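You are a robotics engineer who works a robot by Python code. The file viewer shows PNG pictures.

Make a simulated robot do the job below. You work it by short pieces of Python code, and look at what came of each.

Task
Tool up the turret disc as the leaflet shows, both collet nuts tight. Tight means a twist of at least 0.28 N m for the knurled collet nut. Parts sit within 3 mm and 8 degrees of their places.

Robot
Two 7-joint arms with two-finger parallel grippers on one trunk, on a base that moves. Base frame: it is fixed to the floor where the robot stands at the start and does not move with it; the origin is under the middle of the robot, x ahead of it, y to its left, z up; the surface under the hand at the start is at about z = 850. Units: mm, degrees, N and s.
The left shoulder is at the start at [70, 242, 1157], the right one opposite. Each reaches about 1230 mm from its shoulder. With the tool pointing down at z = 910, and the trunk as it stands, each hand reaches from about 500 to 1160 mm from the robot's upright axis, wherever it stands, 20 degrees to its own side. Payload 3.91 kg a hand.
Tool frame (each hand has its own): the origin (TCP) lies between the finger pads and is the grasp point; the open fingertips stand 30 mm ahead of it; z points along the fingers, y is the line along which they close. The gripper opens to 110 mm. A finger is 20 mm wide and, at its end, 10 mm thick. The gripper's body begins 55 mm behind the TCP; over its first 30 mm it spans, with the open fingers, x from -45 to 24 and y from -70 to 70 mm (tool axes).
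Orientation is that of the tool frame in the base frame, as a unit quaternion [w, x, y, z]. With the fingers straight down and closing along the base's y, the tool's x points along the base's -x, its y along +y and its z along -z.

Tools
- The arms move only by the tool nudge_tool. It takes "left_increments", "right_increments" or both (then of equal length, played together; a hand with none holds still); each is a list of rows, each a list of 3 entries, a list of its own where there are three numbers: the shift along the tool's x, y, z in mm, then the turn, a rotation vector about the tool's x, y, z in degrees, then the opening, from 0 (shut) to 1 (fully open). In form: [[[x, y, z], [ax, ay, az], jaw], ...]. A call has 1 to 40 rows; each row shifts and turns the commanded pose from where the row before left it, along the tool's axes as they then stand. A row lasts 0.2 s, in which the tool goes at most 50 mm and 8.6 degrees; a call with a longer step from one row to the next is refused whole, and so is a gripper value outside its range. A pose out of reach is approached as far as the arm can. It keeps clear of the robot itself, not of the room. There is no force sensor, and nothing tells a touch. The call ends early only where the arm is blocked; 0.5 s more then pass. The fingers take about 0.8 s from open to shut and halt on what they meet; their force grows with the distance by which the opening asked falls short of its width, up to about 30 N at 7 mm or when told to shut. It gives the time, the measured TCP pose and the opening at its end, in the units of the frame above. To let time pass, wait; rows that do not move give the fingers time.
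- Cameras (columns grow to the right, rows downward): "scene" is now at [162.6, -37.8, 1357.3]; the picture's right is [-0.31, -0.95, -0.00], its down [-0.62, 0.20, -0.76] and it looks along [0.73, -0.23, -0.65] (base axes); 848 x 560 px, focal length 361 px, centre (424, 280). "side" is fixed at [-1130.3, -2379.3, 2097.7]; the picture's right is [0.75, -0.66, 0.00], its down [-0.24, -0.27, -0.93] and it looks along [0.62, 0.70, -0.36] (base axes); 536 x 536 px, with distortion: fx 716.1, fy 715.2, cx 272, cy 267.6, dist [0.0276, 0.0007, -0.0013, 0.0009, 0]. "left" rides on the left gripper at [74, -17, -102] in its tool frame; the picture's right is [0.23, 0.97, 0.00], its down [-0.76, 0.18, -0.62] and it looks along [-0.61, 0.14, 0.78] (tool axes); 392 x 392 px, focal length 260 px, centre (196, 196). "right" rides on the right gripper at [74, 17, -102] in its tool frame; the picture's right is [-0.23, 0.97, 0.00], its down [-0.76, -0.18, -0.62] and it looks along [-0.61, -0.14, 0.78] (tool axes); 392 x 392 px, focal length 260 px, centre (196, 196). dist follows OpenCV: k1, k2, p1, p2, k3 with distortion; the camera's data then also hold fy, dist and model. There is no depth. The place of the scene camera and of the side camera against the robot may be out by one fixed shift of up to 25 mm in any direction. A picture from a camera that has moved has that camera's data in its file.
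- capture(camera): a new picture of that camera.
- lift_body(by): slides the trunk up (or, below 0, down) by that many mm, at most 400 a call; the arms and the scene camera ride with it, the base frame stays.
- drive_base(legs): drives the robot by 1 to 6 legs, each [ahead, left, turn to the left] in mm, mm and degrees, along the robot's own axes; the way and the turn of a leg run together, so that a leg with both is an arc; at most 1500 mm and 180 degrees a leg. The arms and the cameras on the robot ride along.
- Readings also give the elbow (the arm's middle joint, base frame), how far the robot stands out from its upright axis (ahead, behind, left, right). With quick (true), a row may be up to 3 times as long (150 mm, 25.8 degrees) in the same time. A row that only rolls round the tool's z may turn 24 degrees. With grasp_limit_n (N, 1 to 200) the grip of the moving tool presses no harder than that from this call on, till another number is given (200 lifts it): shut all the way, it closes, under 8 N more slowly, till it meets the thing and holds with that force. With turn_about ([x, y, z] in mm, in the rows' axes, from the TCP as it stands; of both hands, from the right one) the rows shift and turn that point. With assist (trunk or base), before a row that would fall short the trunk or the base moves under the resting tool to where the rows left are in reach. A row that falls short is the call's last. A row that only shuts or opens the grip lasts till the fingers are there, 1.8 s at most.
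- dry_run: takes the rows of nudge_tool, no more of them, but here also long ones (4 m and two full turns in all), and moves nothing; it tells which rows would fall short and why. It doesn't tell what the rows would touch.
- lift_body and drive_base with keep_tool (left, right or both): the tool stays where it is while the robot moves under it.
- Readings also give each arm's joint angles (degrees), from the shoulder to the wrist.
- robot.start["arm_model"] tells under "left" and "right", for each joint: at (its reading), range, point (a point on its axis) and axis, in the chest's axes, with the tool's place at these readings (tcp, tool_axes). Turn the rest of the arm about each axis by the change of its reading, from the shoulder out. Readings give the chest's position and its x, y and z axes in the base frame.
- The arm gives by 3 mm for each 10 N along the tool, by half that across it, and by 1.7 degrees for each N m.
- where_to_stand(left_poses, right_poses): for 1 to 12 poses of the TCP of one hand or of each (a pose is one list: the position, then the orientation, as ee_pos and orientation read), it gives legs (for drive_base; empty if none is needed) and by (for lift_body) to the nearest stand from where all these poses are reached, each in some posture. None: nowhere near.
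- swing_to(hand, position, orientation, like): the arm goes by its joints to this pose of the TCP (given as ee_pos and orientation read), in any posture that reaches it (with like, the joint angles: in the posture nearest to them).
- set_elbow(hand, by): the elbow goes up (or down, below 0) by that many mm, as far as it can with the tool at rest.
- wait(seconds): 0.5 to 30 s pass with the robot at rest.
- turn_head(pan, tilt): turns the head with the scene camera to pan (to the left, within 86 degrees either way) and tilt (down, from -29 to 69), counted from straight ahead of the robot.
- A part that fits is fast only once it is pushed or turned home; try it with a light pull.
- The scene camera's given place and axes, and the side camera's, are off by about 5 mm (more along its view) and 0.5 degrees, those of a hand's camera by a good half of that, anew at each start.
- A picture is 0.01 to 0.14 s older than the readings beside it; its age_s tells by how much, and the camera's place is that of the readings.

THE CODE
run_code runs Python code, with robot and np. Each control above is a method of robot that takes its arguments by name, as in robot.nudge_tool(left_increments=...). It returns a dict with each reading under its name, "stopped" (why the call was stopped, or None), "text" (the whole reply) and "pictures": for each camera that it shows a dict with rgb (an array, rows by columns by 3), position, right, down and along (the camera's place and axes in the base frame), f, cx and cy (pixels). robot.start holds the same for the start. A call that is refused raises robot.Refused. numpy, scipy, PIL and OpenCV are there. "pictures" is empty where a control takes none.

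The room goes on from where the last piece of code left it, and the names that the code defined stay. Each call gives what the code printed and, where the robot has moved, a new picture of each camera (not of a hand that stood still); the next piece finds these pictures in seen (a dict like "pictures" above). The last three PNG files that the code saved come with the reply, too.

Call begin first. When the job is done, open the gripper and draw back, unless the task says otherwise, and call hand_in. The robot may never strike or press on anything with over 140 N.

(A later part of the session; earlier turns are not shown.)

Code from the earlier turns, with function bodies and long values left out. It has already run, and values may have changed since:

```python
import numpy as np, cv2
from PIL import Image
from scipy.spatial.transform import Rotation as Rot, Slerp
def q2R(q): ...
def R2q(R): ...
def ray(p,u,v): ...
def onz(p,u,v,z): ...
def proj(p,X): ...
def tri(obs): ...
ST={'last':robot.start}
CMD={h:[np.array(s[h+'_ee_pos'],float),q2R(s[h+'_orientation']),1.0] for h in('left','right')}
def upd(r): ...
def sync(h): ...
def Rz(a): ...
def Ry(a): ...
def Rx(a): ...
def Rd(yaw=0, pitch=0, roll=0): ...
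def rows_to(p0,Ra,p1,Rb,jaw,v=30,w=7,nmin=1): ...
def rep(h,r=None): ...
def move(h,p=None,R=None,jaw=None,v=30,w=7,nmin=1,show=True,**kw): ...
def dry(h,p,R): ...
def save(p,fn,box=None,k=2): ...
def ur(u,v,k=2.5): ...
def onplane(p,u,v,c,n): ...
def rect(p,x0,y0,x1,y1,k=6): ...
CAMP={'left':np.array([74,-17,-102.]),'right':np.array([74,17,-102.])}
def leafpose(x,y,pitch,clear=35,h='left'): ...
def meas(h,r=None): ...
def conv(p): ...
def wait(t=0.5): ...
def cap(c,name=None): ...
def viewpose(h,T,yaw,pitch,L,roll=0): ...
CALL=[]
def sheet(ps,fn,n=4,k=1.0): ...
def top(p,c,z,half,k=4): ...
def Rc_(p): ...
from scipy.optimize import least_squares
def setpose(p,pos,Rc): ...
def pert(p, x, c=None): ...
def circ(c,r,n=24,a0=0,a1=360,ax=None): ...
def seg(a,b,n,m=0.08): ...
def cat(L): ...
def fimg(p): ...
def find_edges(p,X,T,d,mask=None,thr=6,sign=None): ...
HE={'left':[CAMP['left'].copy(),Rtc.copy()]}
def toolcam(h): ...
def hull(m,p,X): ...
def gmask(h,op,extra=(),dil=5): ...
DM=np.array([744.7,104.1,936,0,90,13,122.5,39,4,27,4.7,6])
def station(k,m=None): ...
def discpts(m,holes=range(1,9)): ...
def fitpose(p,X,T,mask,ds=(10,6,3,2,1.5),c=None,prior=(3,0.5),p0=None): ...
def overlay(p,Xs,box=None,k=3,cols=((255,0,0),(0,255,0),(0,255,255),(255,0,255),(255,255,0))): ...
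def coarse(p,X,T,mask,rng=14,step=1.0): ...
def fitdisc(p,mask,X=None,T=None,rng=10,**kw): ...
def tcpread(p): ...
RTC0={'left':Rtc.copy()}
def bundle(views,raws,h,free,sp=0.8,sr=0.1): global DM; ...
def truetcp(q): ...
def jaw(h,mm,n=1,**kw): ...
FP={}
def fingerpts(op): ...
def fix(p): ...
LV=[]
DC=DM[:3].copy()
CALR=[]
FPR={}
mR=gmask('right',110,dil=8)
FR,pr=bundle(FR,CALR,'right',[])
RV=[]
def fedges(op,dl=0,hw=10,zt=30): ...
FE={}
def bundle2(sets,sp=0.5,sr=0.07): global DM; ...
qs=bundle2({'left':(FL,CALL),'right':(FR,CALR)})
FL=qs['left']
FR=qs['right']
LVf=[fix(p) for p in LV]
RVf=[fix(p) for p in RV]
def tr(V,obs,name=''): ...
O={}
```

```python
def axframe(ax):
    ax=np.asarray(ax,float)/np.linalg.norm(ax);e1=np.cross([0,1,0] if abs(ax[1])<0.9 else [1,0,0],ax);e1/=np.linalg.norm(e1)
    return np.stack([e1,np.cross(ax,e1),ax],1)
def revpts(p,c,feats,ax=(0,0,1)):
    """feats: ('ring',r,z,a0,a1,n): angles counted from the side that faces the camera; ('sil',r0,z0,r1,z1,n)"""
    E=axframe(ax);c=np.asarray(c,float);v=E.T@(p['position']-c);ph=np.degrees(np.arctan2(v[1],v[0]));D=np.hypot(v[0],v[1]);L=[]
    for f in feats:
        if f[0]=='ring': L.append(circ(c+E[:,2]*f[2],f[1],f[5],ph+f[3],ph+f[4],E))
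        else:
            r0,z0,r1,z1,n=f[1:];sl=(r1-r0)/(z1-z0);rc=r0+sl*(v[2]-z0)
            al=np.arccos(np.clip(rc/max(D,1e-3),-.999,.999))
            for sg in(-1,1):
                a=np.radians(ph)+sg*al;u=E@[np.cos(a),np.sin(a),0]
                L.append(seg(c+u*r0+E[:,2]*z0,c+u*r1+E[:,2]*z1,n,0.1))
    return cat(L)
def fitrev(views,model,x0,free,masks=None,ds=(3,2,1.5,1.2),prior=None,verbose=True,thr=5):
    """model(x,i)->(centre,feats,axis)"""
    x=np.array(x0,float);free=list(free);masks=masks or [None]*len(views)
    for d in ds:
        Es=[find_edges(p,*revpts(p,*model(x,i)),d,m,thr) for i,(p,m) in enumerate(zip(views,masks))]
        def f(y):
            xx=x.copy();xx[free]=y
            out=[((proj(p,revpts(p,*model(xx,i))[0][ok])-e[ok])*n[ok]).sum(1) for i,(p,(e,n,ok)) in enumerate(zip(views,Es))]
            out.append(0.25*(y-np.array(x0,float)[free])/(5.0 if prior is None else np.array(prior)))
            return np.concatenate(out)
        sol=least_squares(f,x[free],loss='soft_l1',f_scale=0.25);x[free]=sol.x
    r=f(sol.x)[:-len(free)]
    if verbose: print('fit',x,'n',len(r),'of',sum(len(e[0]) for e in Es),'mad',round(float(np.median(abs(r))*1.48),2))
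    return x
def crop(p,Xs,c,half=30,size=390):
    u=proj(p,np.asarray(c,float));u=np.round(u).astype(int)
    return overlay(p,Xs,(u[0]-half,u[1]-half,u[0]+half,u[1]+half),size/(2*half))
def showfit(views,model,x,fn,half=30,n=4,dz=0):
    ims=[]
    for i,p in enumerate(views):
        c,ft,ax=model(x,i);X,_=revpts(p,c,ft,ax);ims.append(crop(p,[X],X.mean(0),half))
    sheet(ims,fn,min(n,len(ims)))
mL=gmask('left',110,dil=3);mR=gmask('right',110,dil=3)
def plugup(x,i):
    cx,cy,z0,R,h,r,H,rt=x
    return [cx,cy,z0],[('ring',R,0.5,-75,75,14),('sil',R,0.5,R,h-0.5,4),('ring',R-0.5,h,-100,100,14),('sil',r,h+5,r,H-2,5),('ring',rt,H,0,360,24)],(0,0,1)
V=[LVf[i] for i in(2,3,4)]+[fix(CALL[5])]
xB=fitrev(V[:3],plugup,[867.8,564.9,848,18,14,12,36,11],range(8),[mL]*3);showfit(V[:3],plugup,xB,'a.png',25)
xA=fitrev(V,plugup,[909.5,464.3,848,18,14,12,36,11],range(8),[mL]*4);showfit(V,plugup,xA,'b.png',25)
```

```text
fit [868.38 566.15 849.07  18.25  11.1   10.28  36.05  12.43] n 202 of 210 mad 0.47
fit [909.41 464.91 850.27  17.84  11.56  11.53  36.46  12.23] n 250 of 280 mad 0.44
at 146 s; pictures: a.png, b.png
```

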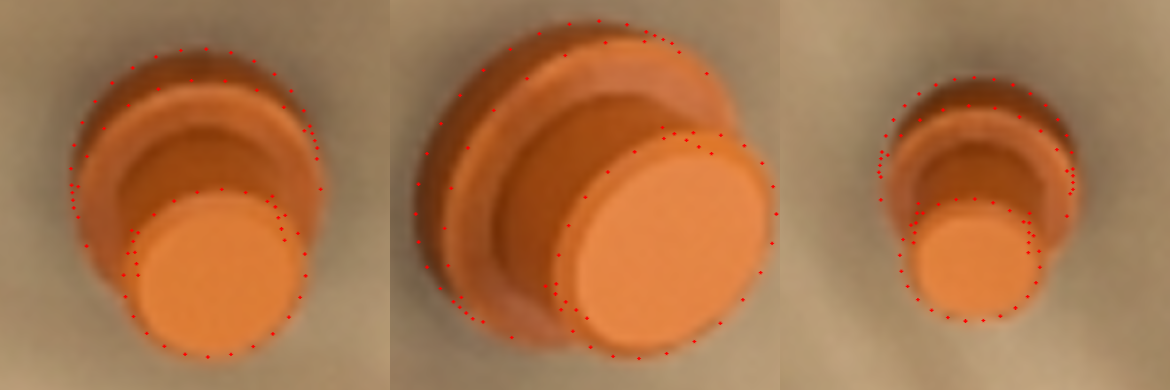

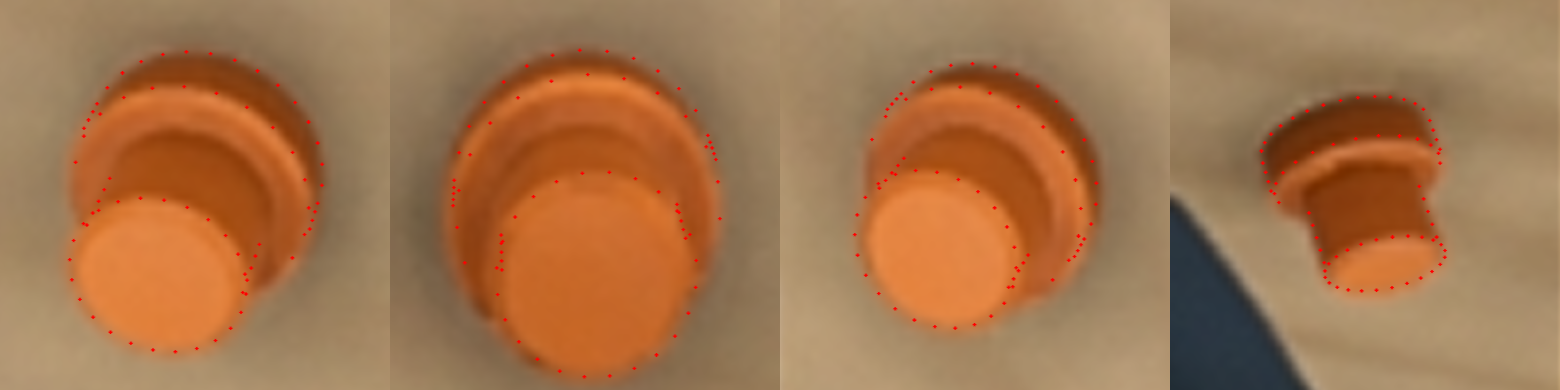

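```python
def locate(h,op=None,extra=(),X=None,T=None,p=None,dil=3):
    p=p or cap(h);op=p['open'] if op is None else op
    if X is None: X,T=discpts(DM)
    q=fix(p);t=q['T'][0]
    q=fitpose(q,X,T,gmask(h,op,extra,dil),ds=(3,2,1.5),c=t,prior=(0.5,0.07))
    q['true']=truetcp(q);return q
move('right',[700,-50,1080],Rd(0),show=False)
move('right',[730,60,1000],Rd(0),show=False)
def tst(d,**kw):
    move('right',CMD['right'][0]+d,show=False,**kw);q=locate('right');t,R=q['true']
    print(d,'true-cmd',t-CMD['right'][0],Rot.from_matrix(R@CMD['right'][1].T).as_rotvec(degrees=True),'read-true',q['T'][0]-t,q['fit'],ST['last']['right_joint angles'])
    return q
for d in ([0,0,0],[0,0,0],[0.5,0,0],[0.5,0,0],[0,0.5,0],[0,0.5,0],[0,0,-2],[0,0,-2],[0,0,-2],[-1,0,0],[0,-1,0],[0,0,-10],[0,0,10],[0,0,0]):
    q=tst(np.array(d,float))
wait(1);q=locate('right');print(q['true'][0]-CMD['right'][0])
```

```text
[0. 0. 0.] true-cmd [ 0.1   1.78 -0.1 ] [-0.63  0.53 -0.33] read-true [ 0.5  -1.16 -1.17] (166, 0.5391569924261018) [97.5, 28.7, -95.2, 104.1, -84.4, 87.0, -104.7]
[0. 0. 0.] true-cmd [-0.05  1.28  0.26] [-0.62  0.56 -0.36] read-true [-0.17 -0.38 -0.92] (167, 0.4516688014215403) [97.5, 28.7, -95.2, 104.1, -84.4, 87.0, -104.8]
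[0.5 0.  0. ] true-cmd [-0.12  0.45  0.58] [-0.7   0.62 -0.39] read-true [ 0.41 -0.81 -0.14] (167, 0.42168257687917593) [97.5, 28.8, -95.2, 104.2, -84.4, 87.0, -104.8]
[0.5 0.  0. ] true-cmd [-0.62  0.93  0.03] [-0.65  0.52 -0.36] read-true [-0.13 -0.52 -0.48] (168, 0.5302179604207709) [97.4, 28.8, -95.2, 104.1, -84.4, 87.0, -104.8]
[0.  0.5 0. ] true-cmd [-0.7   0.36 -0.01] [-0.69  0.51 -0.38] read-true [-0.11 -0.57 -0.44] (169, 0.5094992268420229) [97.4, 28.8, -95.2, 104.1, -84.4, 87.0, -104.8]
[0.  0.5 0. ] true-cmd [-0.52  1.    0.47] [-0.7   0.54 -0.39] read-true [-0.62 -1.04  0.03] (170, 0.4855792248968892) [97.5, 28.6, -95.2, 104.0, -84.4, 87.1, -104.8]
[ 0.  0. -2.] true-cmd [-0.46  0.99  0.54] [-0.61  0.52 -0.35] read-true [-0.89 -0.04 -1.44] (166, 0.5435759887090683) [97.9, 28.6, -95.8, 104.0, -84.1, 86.5, -104.8]
[ 0.  0. -2.] true-cmd [-0.23 -0.16  0.08] [-0.6   0.56 -0.3 ] read-true [ 0.03 -0.82 -0.72] (160, 0.44662004455813387) [97.7, 28.7, -95.9, 104.1, -84.3, 86.4, -104.9]
[ 0.  0. -2.] true-cmd [-0.29 -0.18  0.72] [-0.56  0.5  -0.26] read-true [-0.02 -0.79 -0.49] (159, 0.5160132809261118) [97.6, 28.7, -96.0, 104.1, -84.4, 86.3, -104.9]
[-1.  0.  0.] true-cmd [ 0.11 -0.07  0.18] [-0.63  0.58 -0.36] read-true [ 0.4  -0.5  -0.45] (155, 0.5335355588546464) [97.6, 28.7, -96.0, 104.2, -84.5, 86.3, -104.8]
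[ 0. -1.  0.] true-cmd [-0.65 -0.27  0.58] [-0.61  0.57 -0.37] read-true [ 0.72 -0.28 -0.1 ] (152, 0.5491668192491999) [97.6, 28.9, -95.9, 104.4, -84.5, 86.3, -104.8]
[  0.   0. -10.] true-cmd [-0.82 -0.    0.18] [-0.58  0.52 -0.24] read-true [ 0.4   0.07 -0.42] (145, 0.6453299978665269) [97.0, 28.8, -96.3, 104.4, -85.1, 85.8, -104.7]
[ 0.  0. 10.] true-cmd [ 0.13  0.74 -0.13] [-0.6   0.5  -0.35] read-true [-0.53 -0.71 -0.06] (156, 0.5595915439642831) [97.5, 28.8, -95.8, 104.2, -84.6, 86.4, -104.8]
[0. 0. 0.] true-cmd [ 0.12  0.44 -0.39] [-0.57  0.53 -0.33] read-true [-0.46 -0.54 -0.17] (156, 0.5274352942243334) [97.4, 28.7, -95.8, 104.2, -84.6, 86.4, -104.8]
[ 0.03  0.54 -0.58]
at 157 s; pictures: scene, right, side
```

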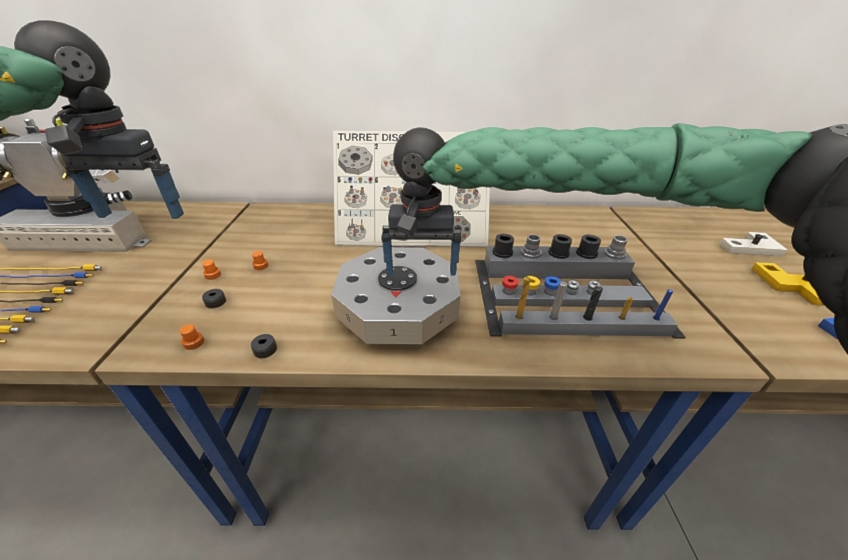

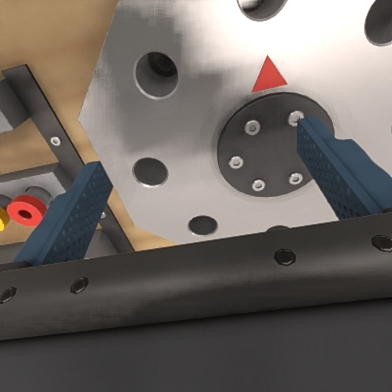

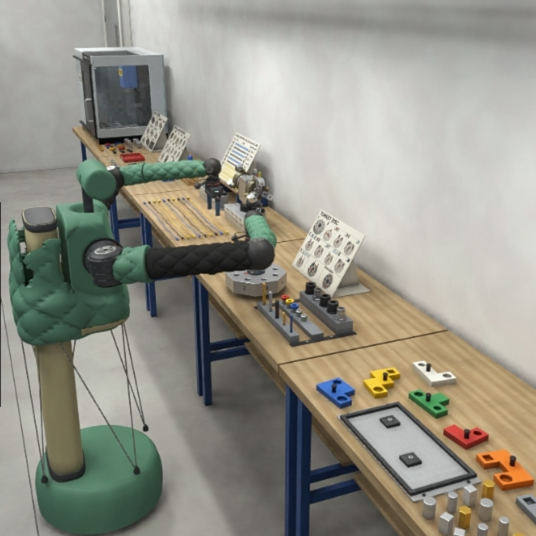

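```python
X,T=discpts(DM)
Image.fromarray(overlay(q,[X],(60,0,392,250),4.5)).save('a.png')
sheet([crop(q,[],station(k),32,500) for k in(2,3,4)],'b.png',3)
```

```text
at 157 s; pictures: a.png, b.png
```

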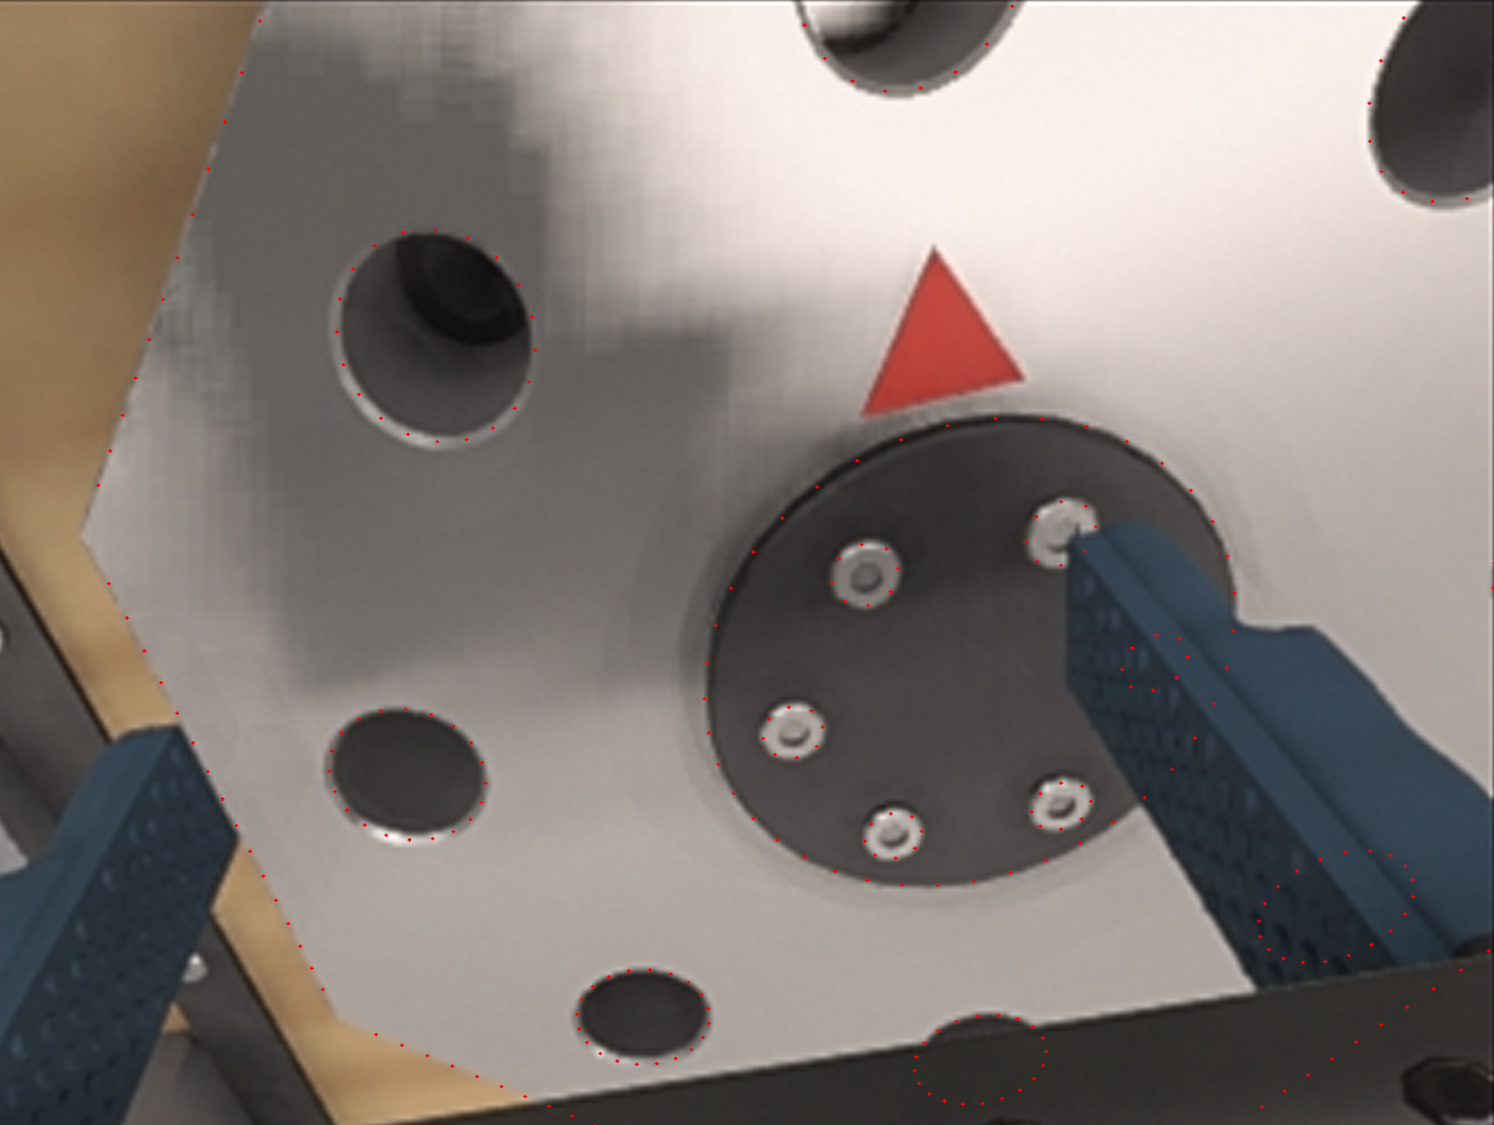

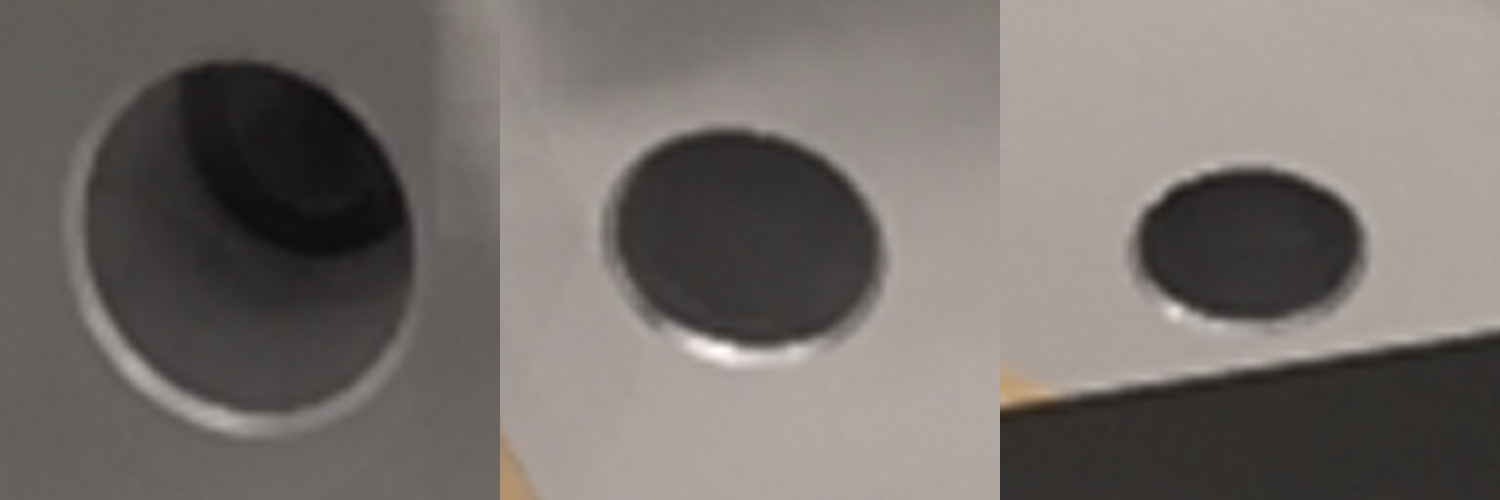

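```python
DM=np.r_[DM[:12],43,61,10.3,-1.0,DM[7]];DM[5]=12.9;DM[8]=6
CUR={'cam':np.array([600,100,1200.]),'holes':list(range(1,9))}
def discpts(m,cam=None,holes=None):
    cam=CUR['cam'] if cam is None else cam;holes=CUR['holes'] if holes is None else holes
    c=m[:3];Q=Rz(m[3]);L=[]
    V=[c+m[6]/np.cos(np.pi/8)*np.array([np.cos(a),np.sin(a),0]) for a in np.radians(22.5+m[3]+45*np.arange(9))]
    L+=[seg(V[i],V[i+1],20,0.05) for i in range(8)]
    ph=np.degrees(np.arctan2(cam[1]-c[1],cam[0]-c[0]))
    L+=[circ(c+[0,0,m[8]],m[7],24,ph+100,ph+260)]
    L+=[circ(c+[m[9]*np.cos(a),m[9]*np.sin(a),m[11]],m[10],8) for a in np.radians(90+m[3]+60*np.arange(6))]
    A,B,C=[c+Q@v for v in([-m[12],m[14],0],[-m[12],-m[14],0],[-m[13],0,0])]
    L+=[seg(A,B,6,0.2),seg(B,C,6,0.2),seg(C,A,6,0.2)]
    L+=[circ(station(k,m)+[0,0,m[15]],m[5],20) for k in holes]
    return cat(L)
NB=8*20+24+48+18
def dsign(n):
    s=np.zeros(n);s[NB:]=HS;return s
def fitpose(p,X,T,mask,ds=(10,6,3,2,1.5),c=None,prior=(3,0.5),p0=None,sign=None):
    fimg(p);q=p if p0 is None else p0;base=q;x=np.zeros(6)
    for d in ds:
        e,n,ok=find_edges(q,X,T,d,mask,sign=sign)
        def f(x): return np.r_[((proj(pert(base,x,c),X[ok])-e[ok])*n[ok]).sum(1),0.45*x[:3]/prior[0],0.45*x[3:]/prior[1]]
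        def loss(z):
            t=1+z;rho=np.stack([2*(np.sqrt(t)-1),t**-.5,-.5*t**-1.5]);rho[:,-6:]=np.stack([z[-6:],np.ones(6),np.zeros(6)]);return rho
        x=least_squares(f,x,loss=loss,f_scale=0.25).x;q=pert(base,x,c)
    r=f(x)[:-6];q['fit']=(int(ok.sum()),round(float(np.median(abs(r))*1.48),2));q['_e']=(e,n,ok)
    return q
# which sign is 'bright outside' for a ring
X,T=circ(station(3),13,4);uv=proj(q,X);t=proj(q,X+.1*T)-uv;n=np.stack([t[:,1],-t[:,0]],1);HS=np.sign(((uv-proj(q,station(3)))*n).sum());print(HS)
def refit(q,raw):
    X,T=discpts(DM,raw['position']);return fitpose(raw,X,T,gmask(raw['cam'],110,dil=3),ds=(2,1.5),p0=q,sign=dsign(len(X)))
def bundle2(sets,sp=0.5,sr=0.07):
    global DM
    hs=list(sets);TR={h:[tcpread(p) for p in sets[h][1]] for h in hs};HE0={h:list(HE[h]) for h in hs};nm=16
    def rob(r): return np.sign(r)*np.sqrt(2*(np.sqrt(1+r*r)-1))
    def un(x):
        m=DM.copy();m[:nm]+=x[:nm];fg=x[nm:nm+2];k=nm+2;he={};qs={}
        for h in hs:
            he[h]=[HE0[h][0]+x[k:k+3],Rot.from_rotvec(x[k+3:k+6],degrees=True).as_matrix()@HE0[h][1]];k+=6
        for h in hs:
            qs[h]=[]
            for q in sets[h][0]: qs[h].append(pert(q,x[k:k+6]));k+=6
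        return m,fg,he,qs
    cache={}
    def dp(m,cam):
        key=(m.tobytes(),cam.tobytes())
        if key not in cache: cache[key]=discpts(m,cam)[0]
        return cache[key]
    def f(x):
        m,fg,he,qs=un(x);out=[fg/0.5]
        for h in hs:
            t,R=he[h];tc=dict(position=t,right=R[:,0],down=R[:,1],along=R[:,2],f=260.3,cx=196.,cy=196.)
            for o,(e,n,ok) in FE[h]:
                out.append(rob(((proj(tc,fedges(o,fg[0],10+fg[1])[0][ok])-e[ok])*n[ok]).sum(1)/0.25)*0.25)
            for q,v,raw,(tp,tR) in zip(qs[h],sets[h][0],sets[h][1],TR[h]):
                X=dp(m,raw['position']);e,n,ok=v['_e'];r=rob(((proj(q,X[ok])-e[ok])*n[ok]).sum(1)/0.2)*0.4
                Rt=Rc_(q)@R.T;out+=[r,(q['position']-Rt@t-tp)/sp,Rot.from_matrix(Rt@tR.T).as_rotvec(degrees=True)/sr]
        return np.concatenate(out)
    N=nm+2+sum(6+6*len(sets[h][0]) for h in hs)
    sol=least_squares(f,np.zeros(N),max_nfev=6);m,fg,he,qs=un(sol.x);DM=m;HE.update(he)
    print('DM',m,fg)
    for h in hs:
        print(h,HE[h][0],Rot.from_matrix(HE[h][1]@RTC0[h].T).as_rotvec(degrees=True),[q['fit'][1] for q in qs[h]])
        d=np.array([truetcp(q)[0]-t[0] for q,t in zip(qs[h],TR[h])]);print(' res',d.mean(0),d.std(0))
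    return qs
raw=cap('right');CALR.append(raw);FR.append(fix(raw))
for it in range(2):
    FL=[refit(q,p) for q,p in zip(FL,CALL)];FR=[refit(q,p) for q,p in zip(FR,CALR)]
    qs=bundle2({'left':(FL,CALL),'right':(FR,CALR)});FL=qs['left'];FR=qs['right']
X,T=discpts(DM,raw['position'])
Image.fromarray(overlay(FR[-1],[X],(60,0,392,250),4.5)).save('a.png')
t,R=truetcp(FR[-1]);print(t-CMD['right'][0],Rot.from_matrix(R@CMD['right'][1].T).as_rotvec(degrees=True))
```

```text
-1.0
DM [755.78 108.99 928.42  -0.01  91.72  13.15 124.07  39.68   4.77  26.97   4.65   8.57  42.79  61.69  10.91  -1.16  39.94] [ 0.74 -0.3 ]
left [ 66.92 -15.83 -98.51] [-0.29 -0.04  0.05] [0.23, 0.3, 0.25, 0.27, 0.29, 0.33, 0.25, 0.27, 0.28, 0.29, 0.29, 0.34, 0.25, 0.29, 0.26, 0.26]
 res [ 0.27 -0.04  0.  ] [0.3  0.41 0.36]
right [  73.26   16.34 -100.94] [ 0.07  0.01 -0.24] [0.26, 0.31, 0.26, 0.26, 0.29, 0.29, 0.27, 0.27, 0.32, 0.35, 0.31, 0.37, 0.27, 0.28, 0.28, 0.31, 0.24, 0.51]
 res [-0.24  0.03 -0.  ] [0.46 0.34 0.31]
DM [755.78 108.99 928.51  -0.01  91.71  13.2  124.05  39.68   4.72  26.97   4.65   8.53  42.8   61.69  10.92  -1.06  39.94] [ 0.76 -0.3 ]
left [ 66.97 -15.86 -98.54] [-0.29 -0.06  0.04] [0.21, 0.24, 0.18, 0.23, 0.22, 0.3, 0.22, 0.18, 0.23, 0.19, 0.2, 0.25, 0.2, 0.22, 0.21, 0.25]
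 res [ 0.27 -0.04  0.01] [0.29 0.41 0.36]
right [  73.34   16.37 -100.95] [ 0.08 -0.01 -0.23] [0.21, 0.25, 0.2, 0.23, 0.23, 0.28, 0.22, 0.24, 0.26, 0.26, 0.21, 0.29, 0.23, 0.22, 0.24, 0.25, 0.18, 0.39]
 res [-0.24  0.04 -0.  ] [0.45 0.34 0.3 ]
[-0.19  0.19 -0.69] [-0.4   0.25 -0.3 ]
at 157 s; pictures: a.png
```

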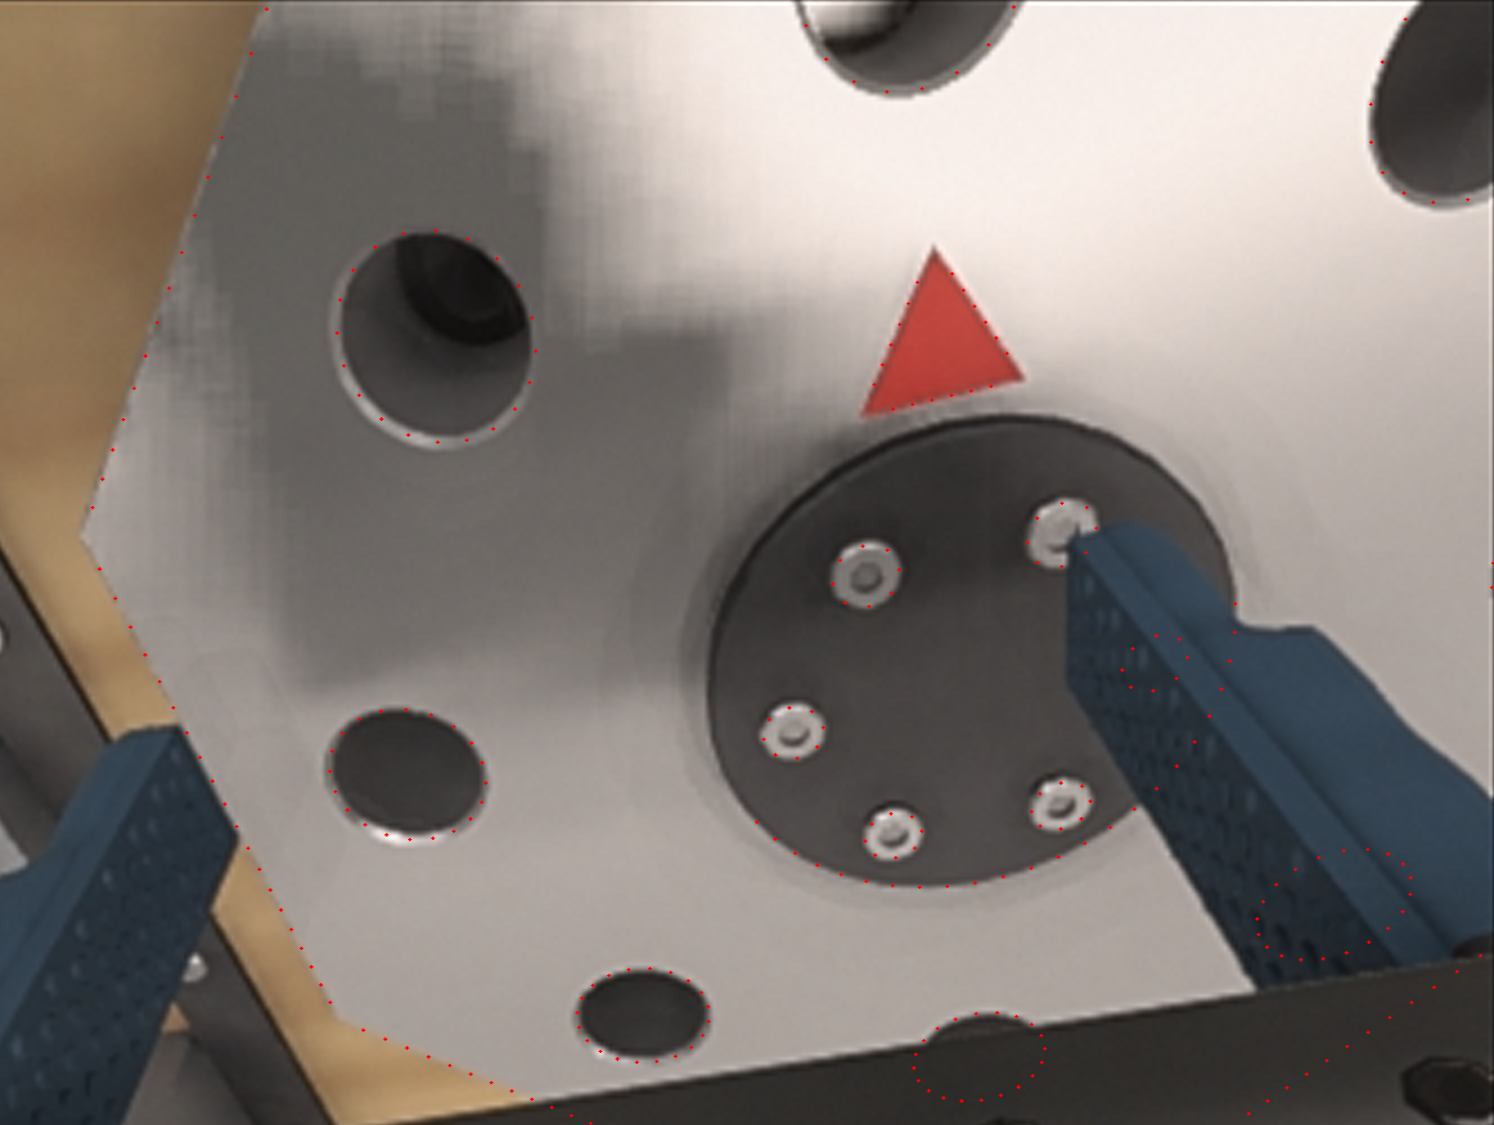

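```python
for h,F,C in(('left',FL,CALL),('right',FR,CALR)):
    a=[];b=[];e=[];c=[]
    for q,p in zip(F,C):
        t,R=truetcp(q);Rt=Rc_(p)@RTC0[h].T
        a.append(np.r_[p['tcp'][0]-t,Rot.from_matrix(p['tcp'][1]@R.T).as_rotvec(degrees=True)]);b.append(np.r_[p['position']-Rt@CAMP[h]-t,Rot.from_matrix(Rt@R.T).as_rotvec(degrees=True)])
        e.append(Rot.from_matrix(R@p['cmd'][1].T).as_rotvec(degrees=True));c.append(t-p['cmd'][0])
    print(h,'tcp',np.mean(a,0),np.std(a,0),'\n cam',np.mean(b,0),np.std(b,0),'\n E',np.mean(e,0),np.std(e,0),np.mean(c,0))
    E=Rot.from_rotvec(np.mean(e,0),degrees=True).as_matrix()
    CMD[h][0]=DC+E@(CMD[h][0]-DC)+np.mean(c,0);CMD[h][1]=E@CMD[h][1]
def locate(h,extra=(),p=None,dil=3,holes=None,more=None,wmask=None):
    p=p or cap(h);q=fix(p);t=q['T'][0]
    X,T=discpts(DM,q['position'],holes);sg=dsign(len(X))
    if more is not None:
        X2,T2=more(q);X=np.vstack([X,X2]);T=np.vstack([T,T2]);sg=np.r_[sg,np.zeros(len(X2))]
    m=gmask(h,p['open'],extra,dil)
    if wmask is not None: m=m|wmask(q)
    q=fitpose(q,X,T,m,ds=(3,2,1.5),c=t,prior=(0.5,0.06),sign=sg);q['X']=X
    q['true']=truetcp(q);return q
move('right',[720,-120,1100],Rd(0),show=False)
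move('left',[645,494.5,1000],Rd(0),jaw=60/110);a=fix(cap('left'))
move('left',[645,494.5,950],Rd(0));b=fix(cap('left'))
V=[fix(LV[0]),a,b];M=[mL,gmask('left',60),gmask('left',60)]
def plugup(x,i):
    cx,cy,z0,R,h,r,H,rt=x
    return [cx,cy,z0],[('ring',R,1,-75,75,14),('sil',R,0.5,R,h-0.5,4),('ring',R,h-1,-80,80,14),('ring',r,h,-70,70,10),('sil',r,h+1,r,H-2,8),('ring',rt,H,0,360,24)],(0,0,1)
xC=fitrev(V,plugup,[644.7,494.5,849,18,13,12.4,37.5,11],range(8),M);showfit(V,plugup,xC,'a.png',40)
```

```text
left tcp [ 0.02 -0.18 -0.11  0.    0.03  0.01] [0.49 0.56 0.55 0.06 0.06 0.05] 
 cam [-0.57  0.26  0.1  -0.01  0.01  0.  ] [0.42 0.59 0.46 0.04 0.03 0.05] 
 E [0.19 0.03 0.01] [0.12 0.18 0.13] [0.94 1.38 0.76]
right tcp [ 0.15 -0.09 -0.4  -0.01 -0.02 -0.01] [0.72 0.58 0.45 0.05 0.05 0.07] 
 cam [ 0.33  0.02  0.41 -0.    0.    0.01] [0.52 0.55 0.58 0.04 0.05 0.06] 
 E [-0.17  0.15 -0.02] [0.16 0.13 0.12] [-1.02 -0.07  0.48]
left t 160.9 pos [646.65 493.83 999.9 ] err [ 1.65 -0.67 -0.1 ] rot [ 0.08  0.25 -0.  ] open 59.9 J [103.7, 73.8, -102.2, 117.8, -86.5, 89.0, -136.5] stop None
left t 161.8 pos [647.01 496.18 949.1 ] err [ 2.01  1.68 -0.9 ] rot [ 0.08  0.25 -0.  ] open 59.9 J [100.7, 73.9, -103.4, 117.6, -89.2, 85.7, -136.6] stop None
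fit [645.2  495.3  850.66  17.82  14.09  12.26  37.24  12.44] n 198 of 258 mad 0.41
at 162 s; pictures: scene, right, left, side, a.png
```

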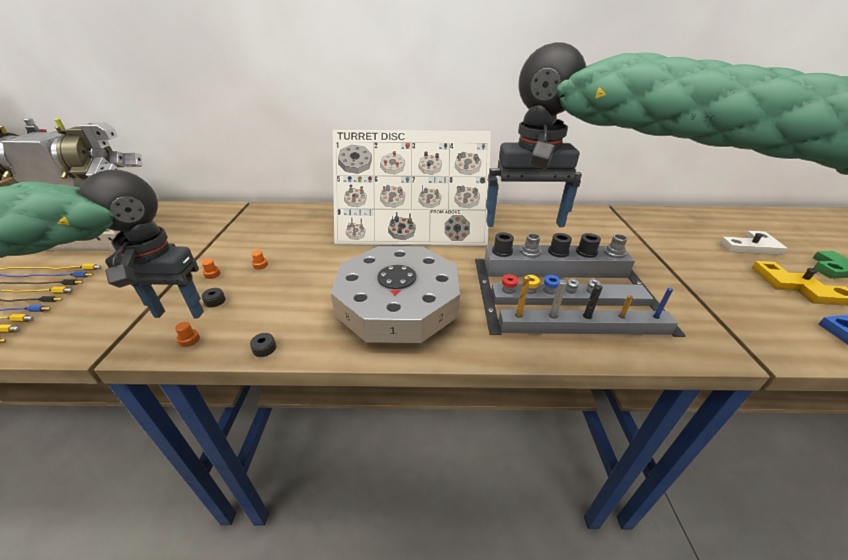

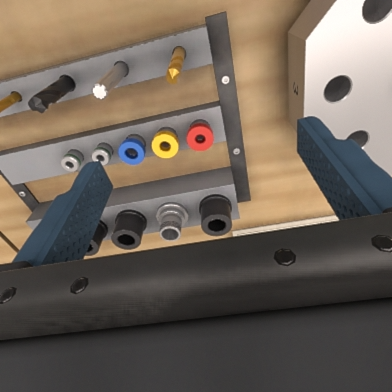

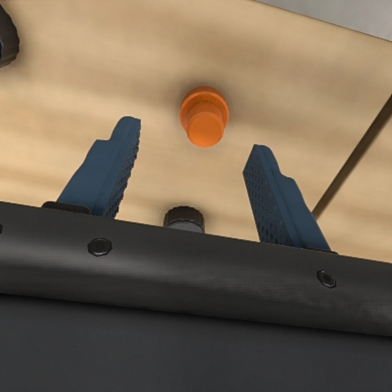

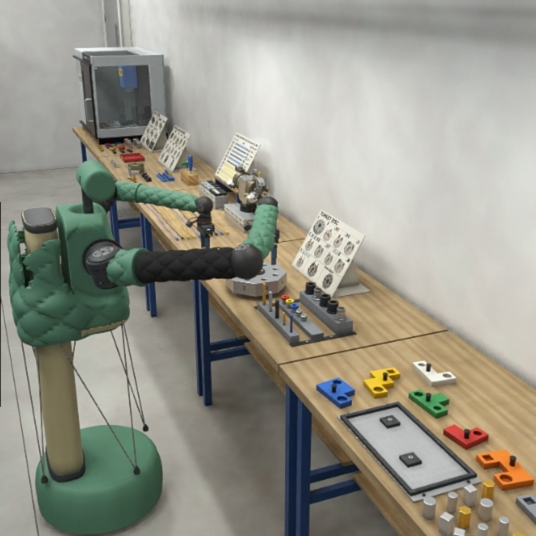

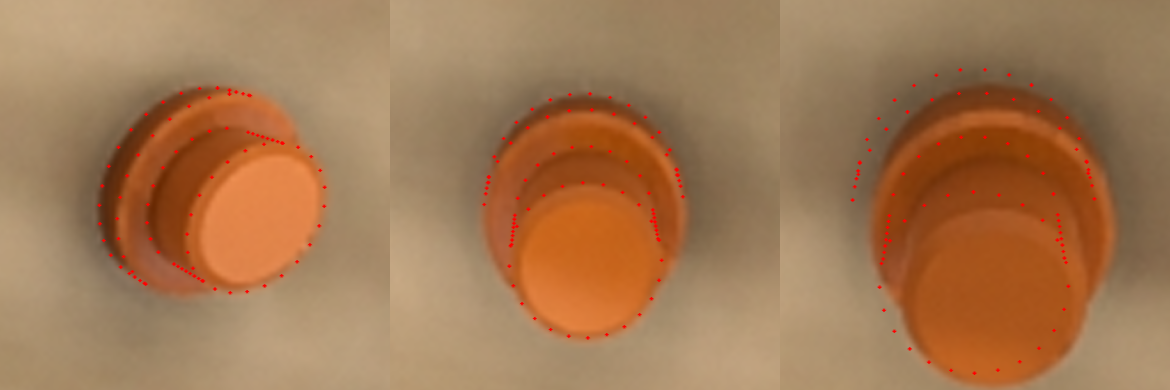

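```python
wait(0.5);c=fix(cap('left'))
print(b['position'],c['position'],b['tcp'][0],c['tcp'][0],b['T'][0],c['T'][0],b['age_s'])
V=[b,c];showfit(V,plugup,xC,'a.png',40)
for v in (a,b,c):
    x=fitrev([v],plugup,xC,[0,1],[gmask('left',60)],ds=(6,4,2,1.5))
```

```text
[ 579.76  479.96 1048.11] [ 579.83  479.99 1048.52] [647.01 496.18 949.1 ] [647.08 495.99 949.6 ] [646.39 495.83 949.34] [646.51 495.75 949.77] 0.039
fit [645.5  495.46 850.66  17.82  14.09  12.26  37.24  12.44] n 83 of 86 mad 0.16
fit [646.68 498.55 850.66  17.82  14.09  12.26  37.24  12.44] n 77 of 86 mad 0.24
numpy/_core/fromnumeric.py:3860: RuntimeWarning: Mean of empty slice.
  return _methods._mean(a, axis=axis, dtype=dtype,
numpy/_core/_methods.py:144: RuntimeWarning: invalid value encountered in scalar divide
  ret = ret.dtype.type(ret / rcount)
fit [645.2  495.3  850.66  17.82  14.09  12.26  37.24  12.44] n 0 of 86 mad nan
at 163 s; pictures: scene, side, a.png
```

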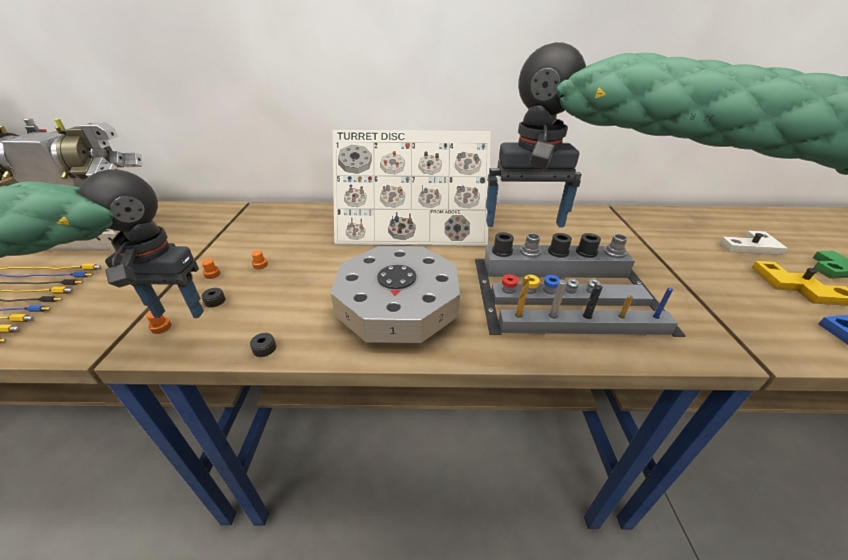

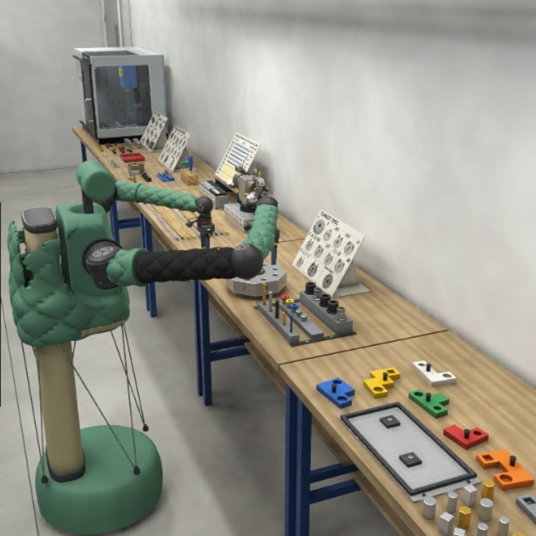

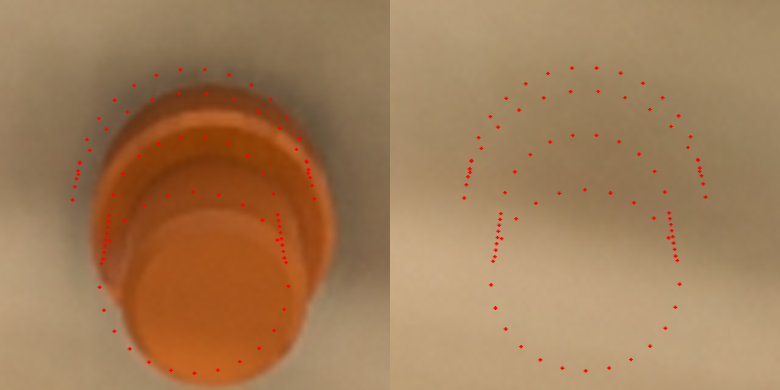

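```python
save(c,'a.png',k=2)
move('left',[670,520,1020],Rd(0),jaw=1)
wait(1);a=fix(cap('left'));wait(2);b=fix(cap('left'))
sheet([a,b],'b.png',2,2)
```

```text
left t 164.0 pos [ 670.02  520.28 1019.7 ] err [ 0.02  0.28 -0.3 ] rot [-0.04  0.23 -0.11] open 109.7 J [104.6, 73.5, -100.3, 113.2, -85.0, 91.5, -140.7] stop None
at 167 s; pictures: scene, left, side, a.png, b.png
```

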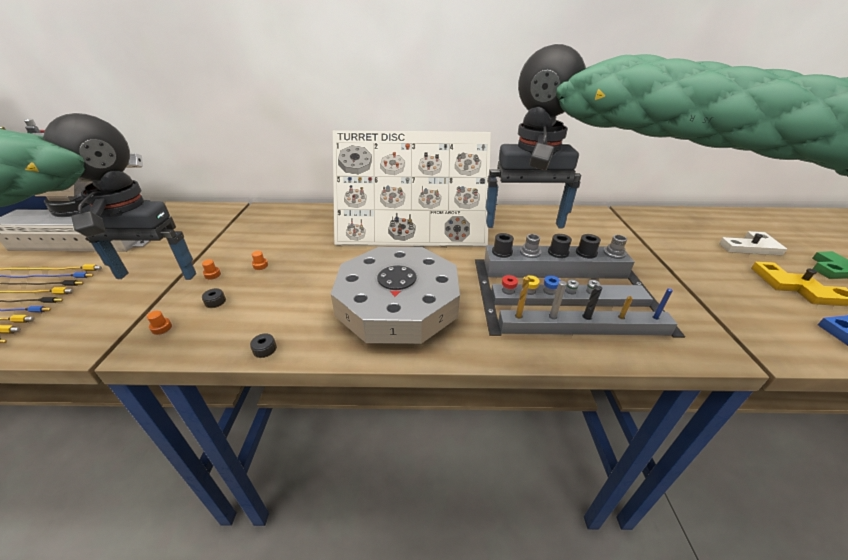

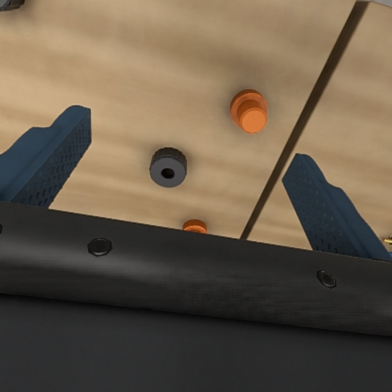

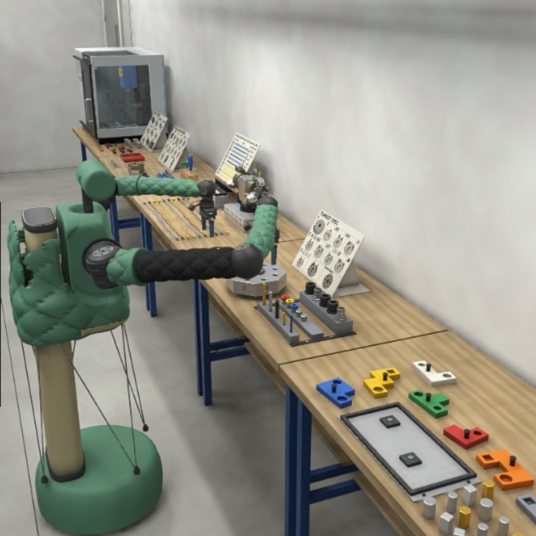

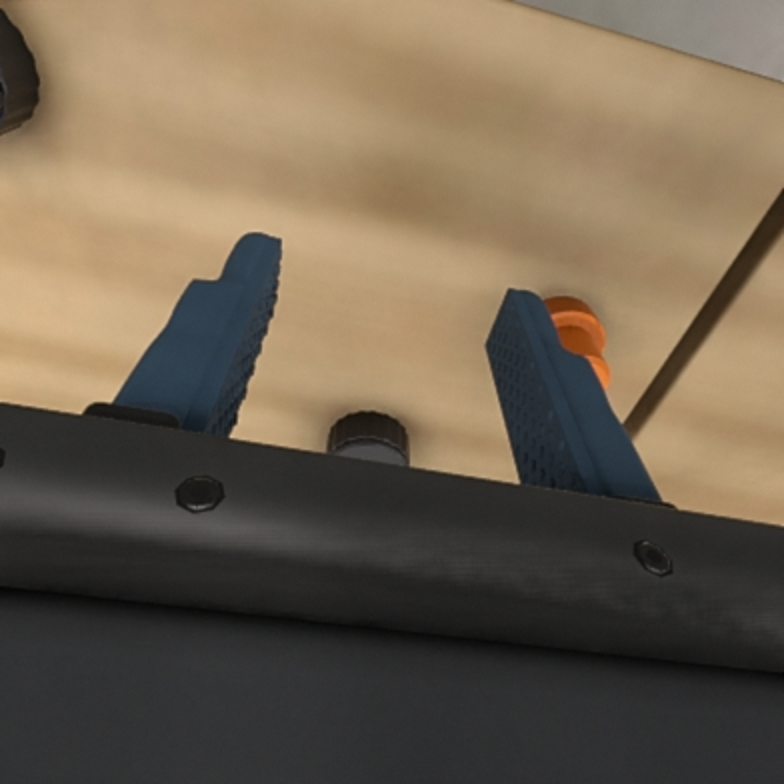

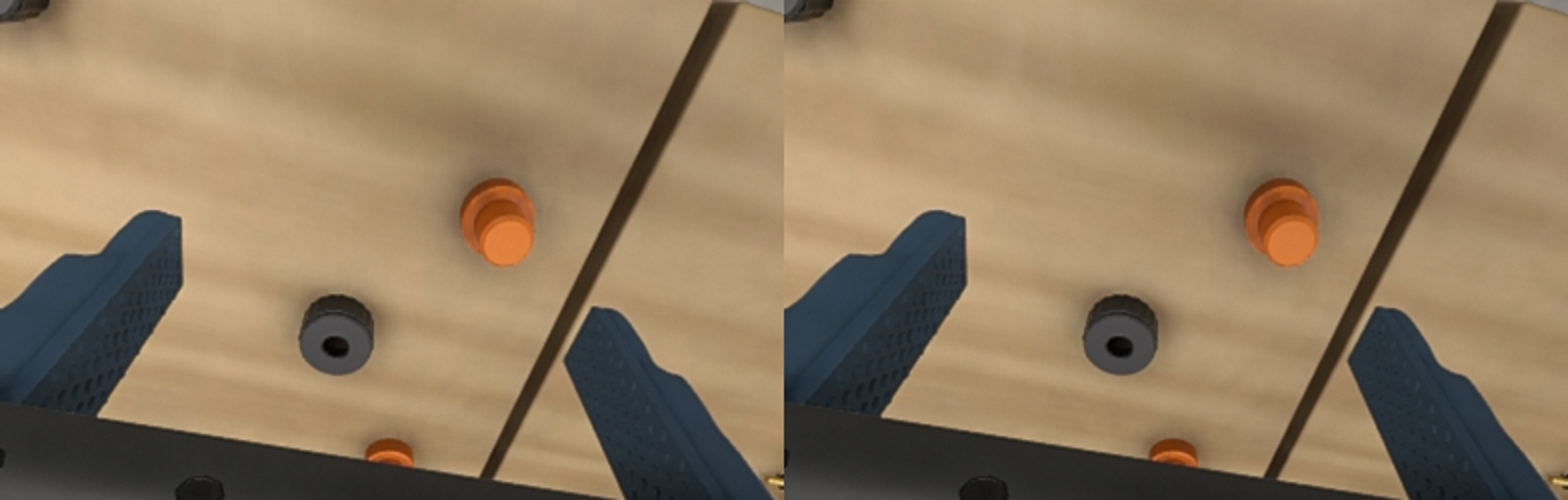

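```python
PLUG=np.array([0,0,850.5,17.85,14,12.3,37.3,12.3])
def orange(p):
    hsv=cv2.cvtColor(p['rgb'],cv2.COLOR_RGB2HSV);return (hsv[...,0]>4)&(hsv[...,0]<18)&(hsv[...,1]>150)&(hsv[...,2]>50)
def findplug(p,guess,op):
    m=orange(p).astype(np.uint8);n,lab,st,cen=cv2.connectedComponentsWithStats(m)
    C=[onz(p,*(cen[i]+0.5),870)[:2] for i in range(1,n) if st[i,4]>150]
    g=min(C,key=lambda c:np.linalg.norm(c-guess[:2]));x=PLUG.copy();x[:2]=g
    return fitrev([p],plugup,x,[0,1],[gmask('left',op,dil=2)],ds=(6,4,2,1.5))
def settle(h,target,R=None,n=2,tol=0.6,**kw):
    # closed loop on the readings
    target=np.array(target,float);move(h,target+OFF[h],R,show=False,**kw)
    for i in range(n+1):
        p=cap(h);e=tcpread(p)[0]-target
        if np.abs(e).max()<tol or i==n: break
        move(h,CMD[h][0]-0.8*e,show=False)
    OFF[h]=0.5*OFF[h]+0.5*np.clip(CMD[h][0]-tcpread(p)[0],-3,3)
    return fix(p)
OFF={'left':np.zeros(3),'right':np.zeros(3)}
def pickplug(guess):
    p=settle('left',[guess[0],guess[1],960],Rd(0),jaw=55/110,n=0)
    x=findplug(p,guess,55)
    p=settle('left',[x[0],x[1],925],n=1);wait(0.5);p=fix(cap('left'))
    x2=findplug(p,x,55)
    if np.linalg.norm(x2[:2]-x[:2])>2.5: print('plug moved',x2);return None
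    p=settle('left',[x2[0],x2[1],850.5+14+3.5+30],v=15)
    x3=findplug(p,x2,55);t=p['T'][0];print('tcp',t,'plug-tcp',x3[:2]-t[:2]);showfit([p],plugup,x3,'a.png',60)
    if np.abs(x3[:2]-t[:2]).max()>2: print('off centre');return None
    jaw('left',0);p=fix(cap('left'));print(p['T'][0])
    move('left',CMD['left'][0]+[0,0,60],v=15)
    return p['T'][0]
x=findplug(b,np.array([690,560.]),110)
g=pickplug(x)
```

```text
fit [682.97 579.49 850.5   17.85  14.    12.3   37.3   12.3 ] n 82 of 86 mad 0.18
fit [682.   579.85 850.5   17.85  14.    12.3   37.3   12.3 ] n 74 of 86 mad 0.21
fit [683.1  580.22 850.5   17.85  14.    12.3   37.3   12.3 ] n 72 of 86 mad 0.3
fit [682.76 579.15 850.5   17.85  14.    12.3   37.3   12.3 ] n 71 of 86 mad 0.33
tcp [682.7  579.92 897.74] plug-tcp [ 0.06 -0.77]
left t 171.7 pos [682.39 580.49 898.5 ] err [-0.74  0.08  1.04] rot [-0.24  0.08 -0.11] open 23.6 J [94.1, 75.6, -101.7, 108.0, -91.5, 81.9, -147.6] stop None
[682.33 580.47 897.93]
left t 173.1 pos [683.53 580.25 957.8 ] err [ 0.4  -0.16  0.34] rot [-0.26  0.19 -0.11] open 23.6 J [101.0, 75.8, -102.4, 108.5, -88.1, 87.1, -147.6] stop None
at 173 s; pictures: scene, left, side, a.png
```

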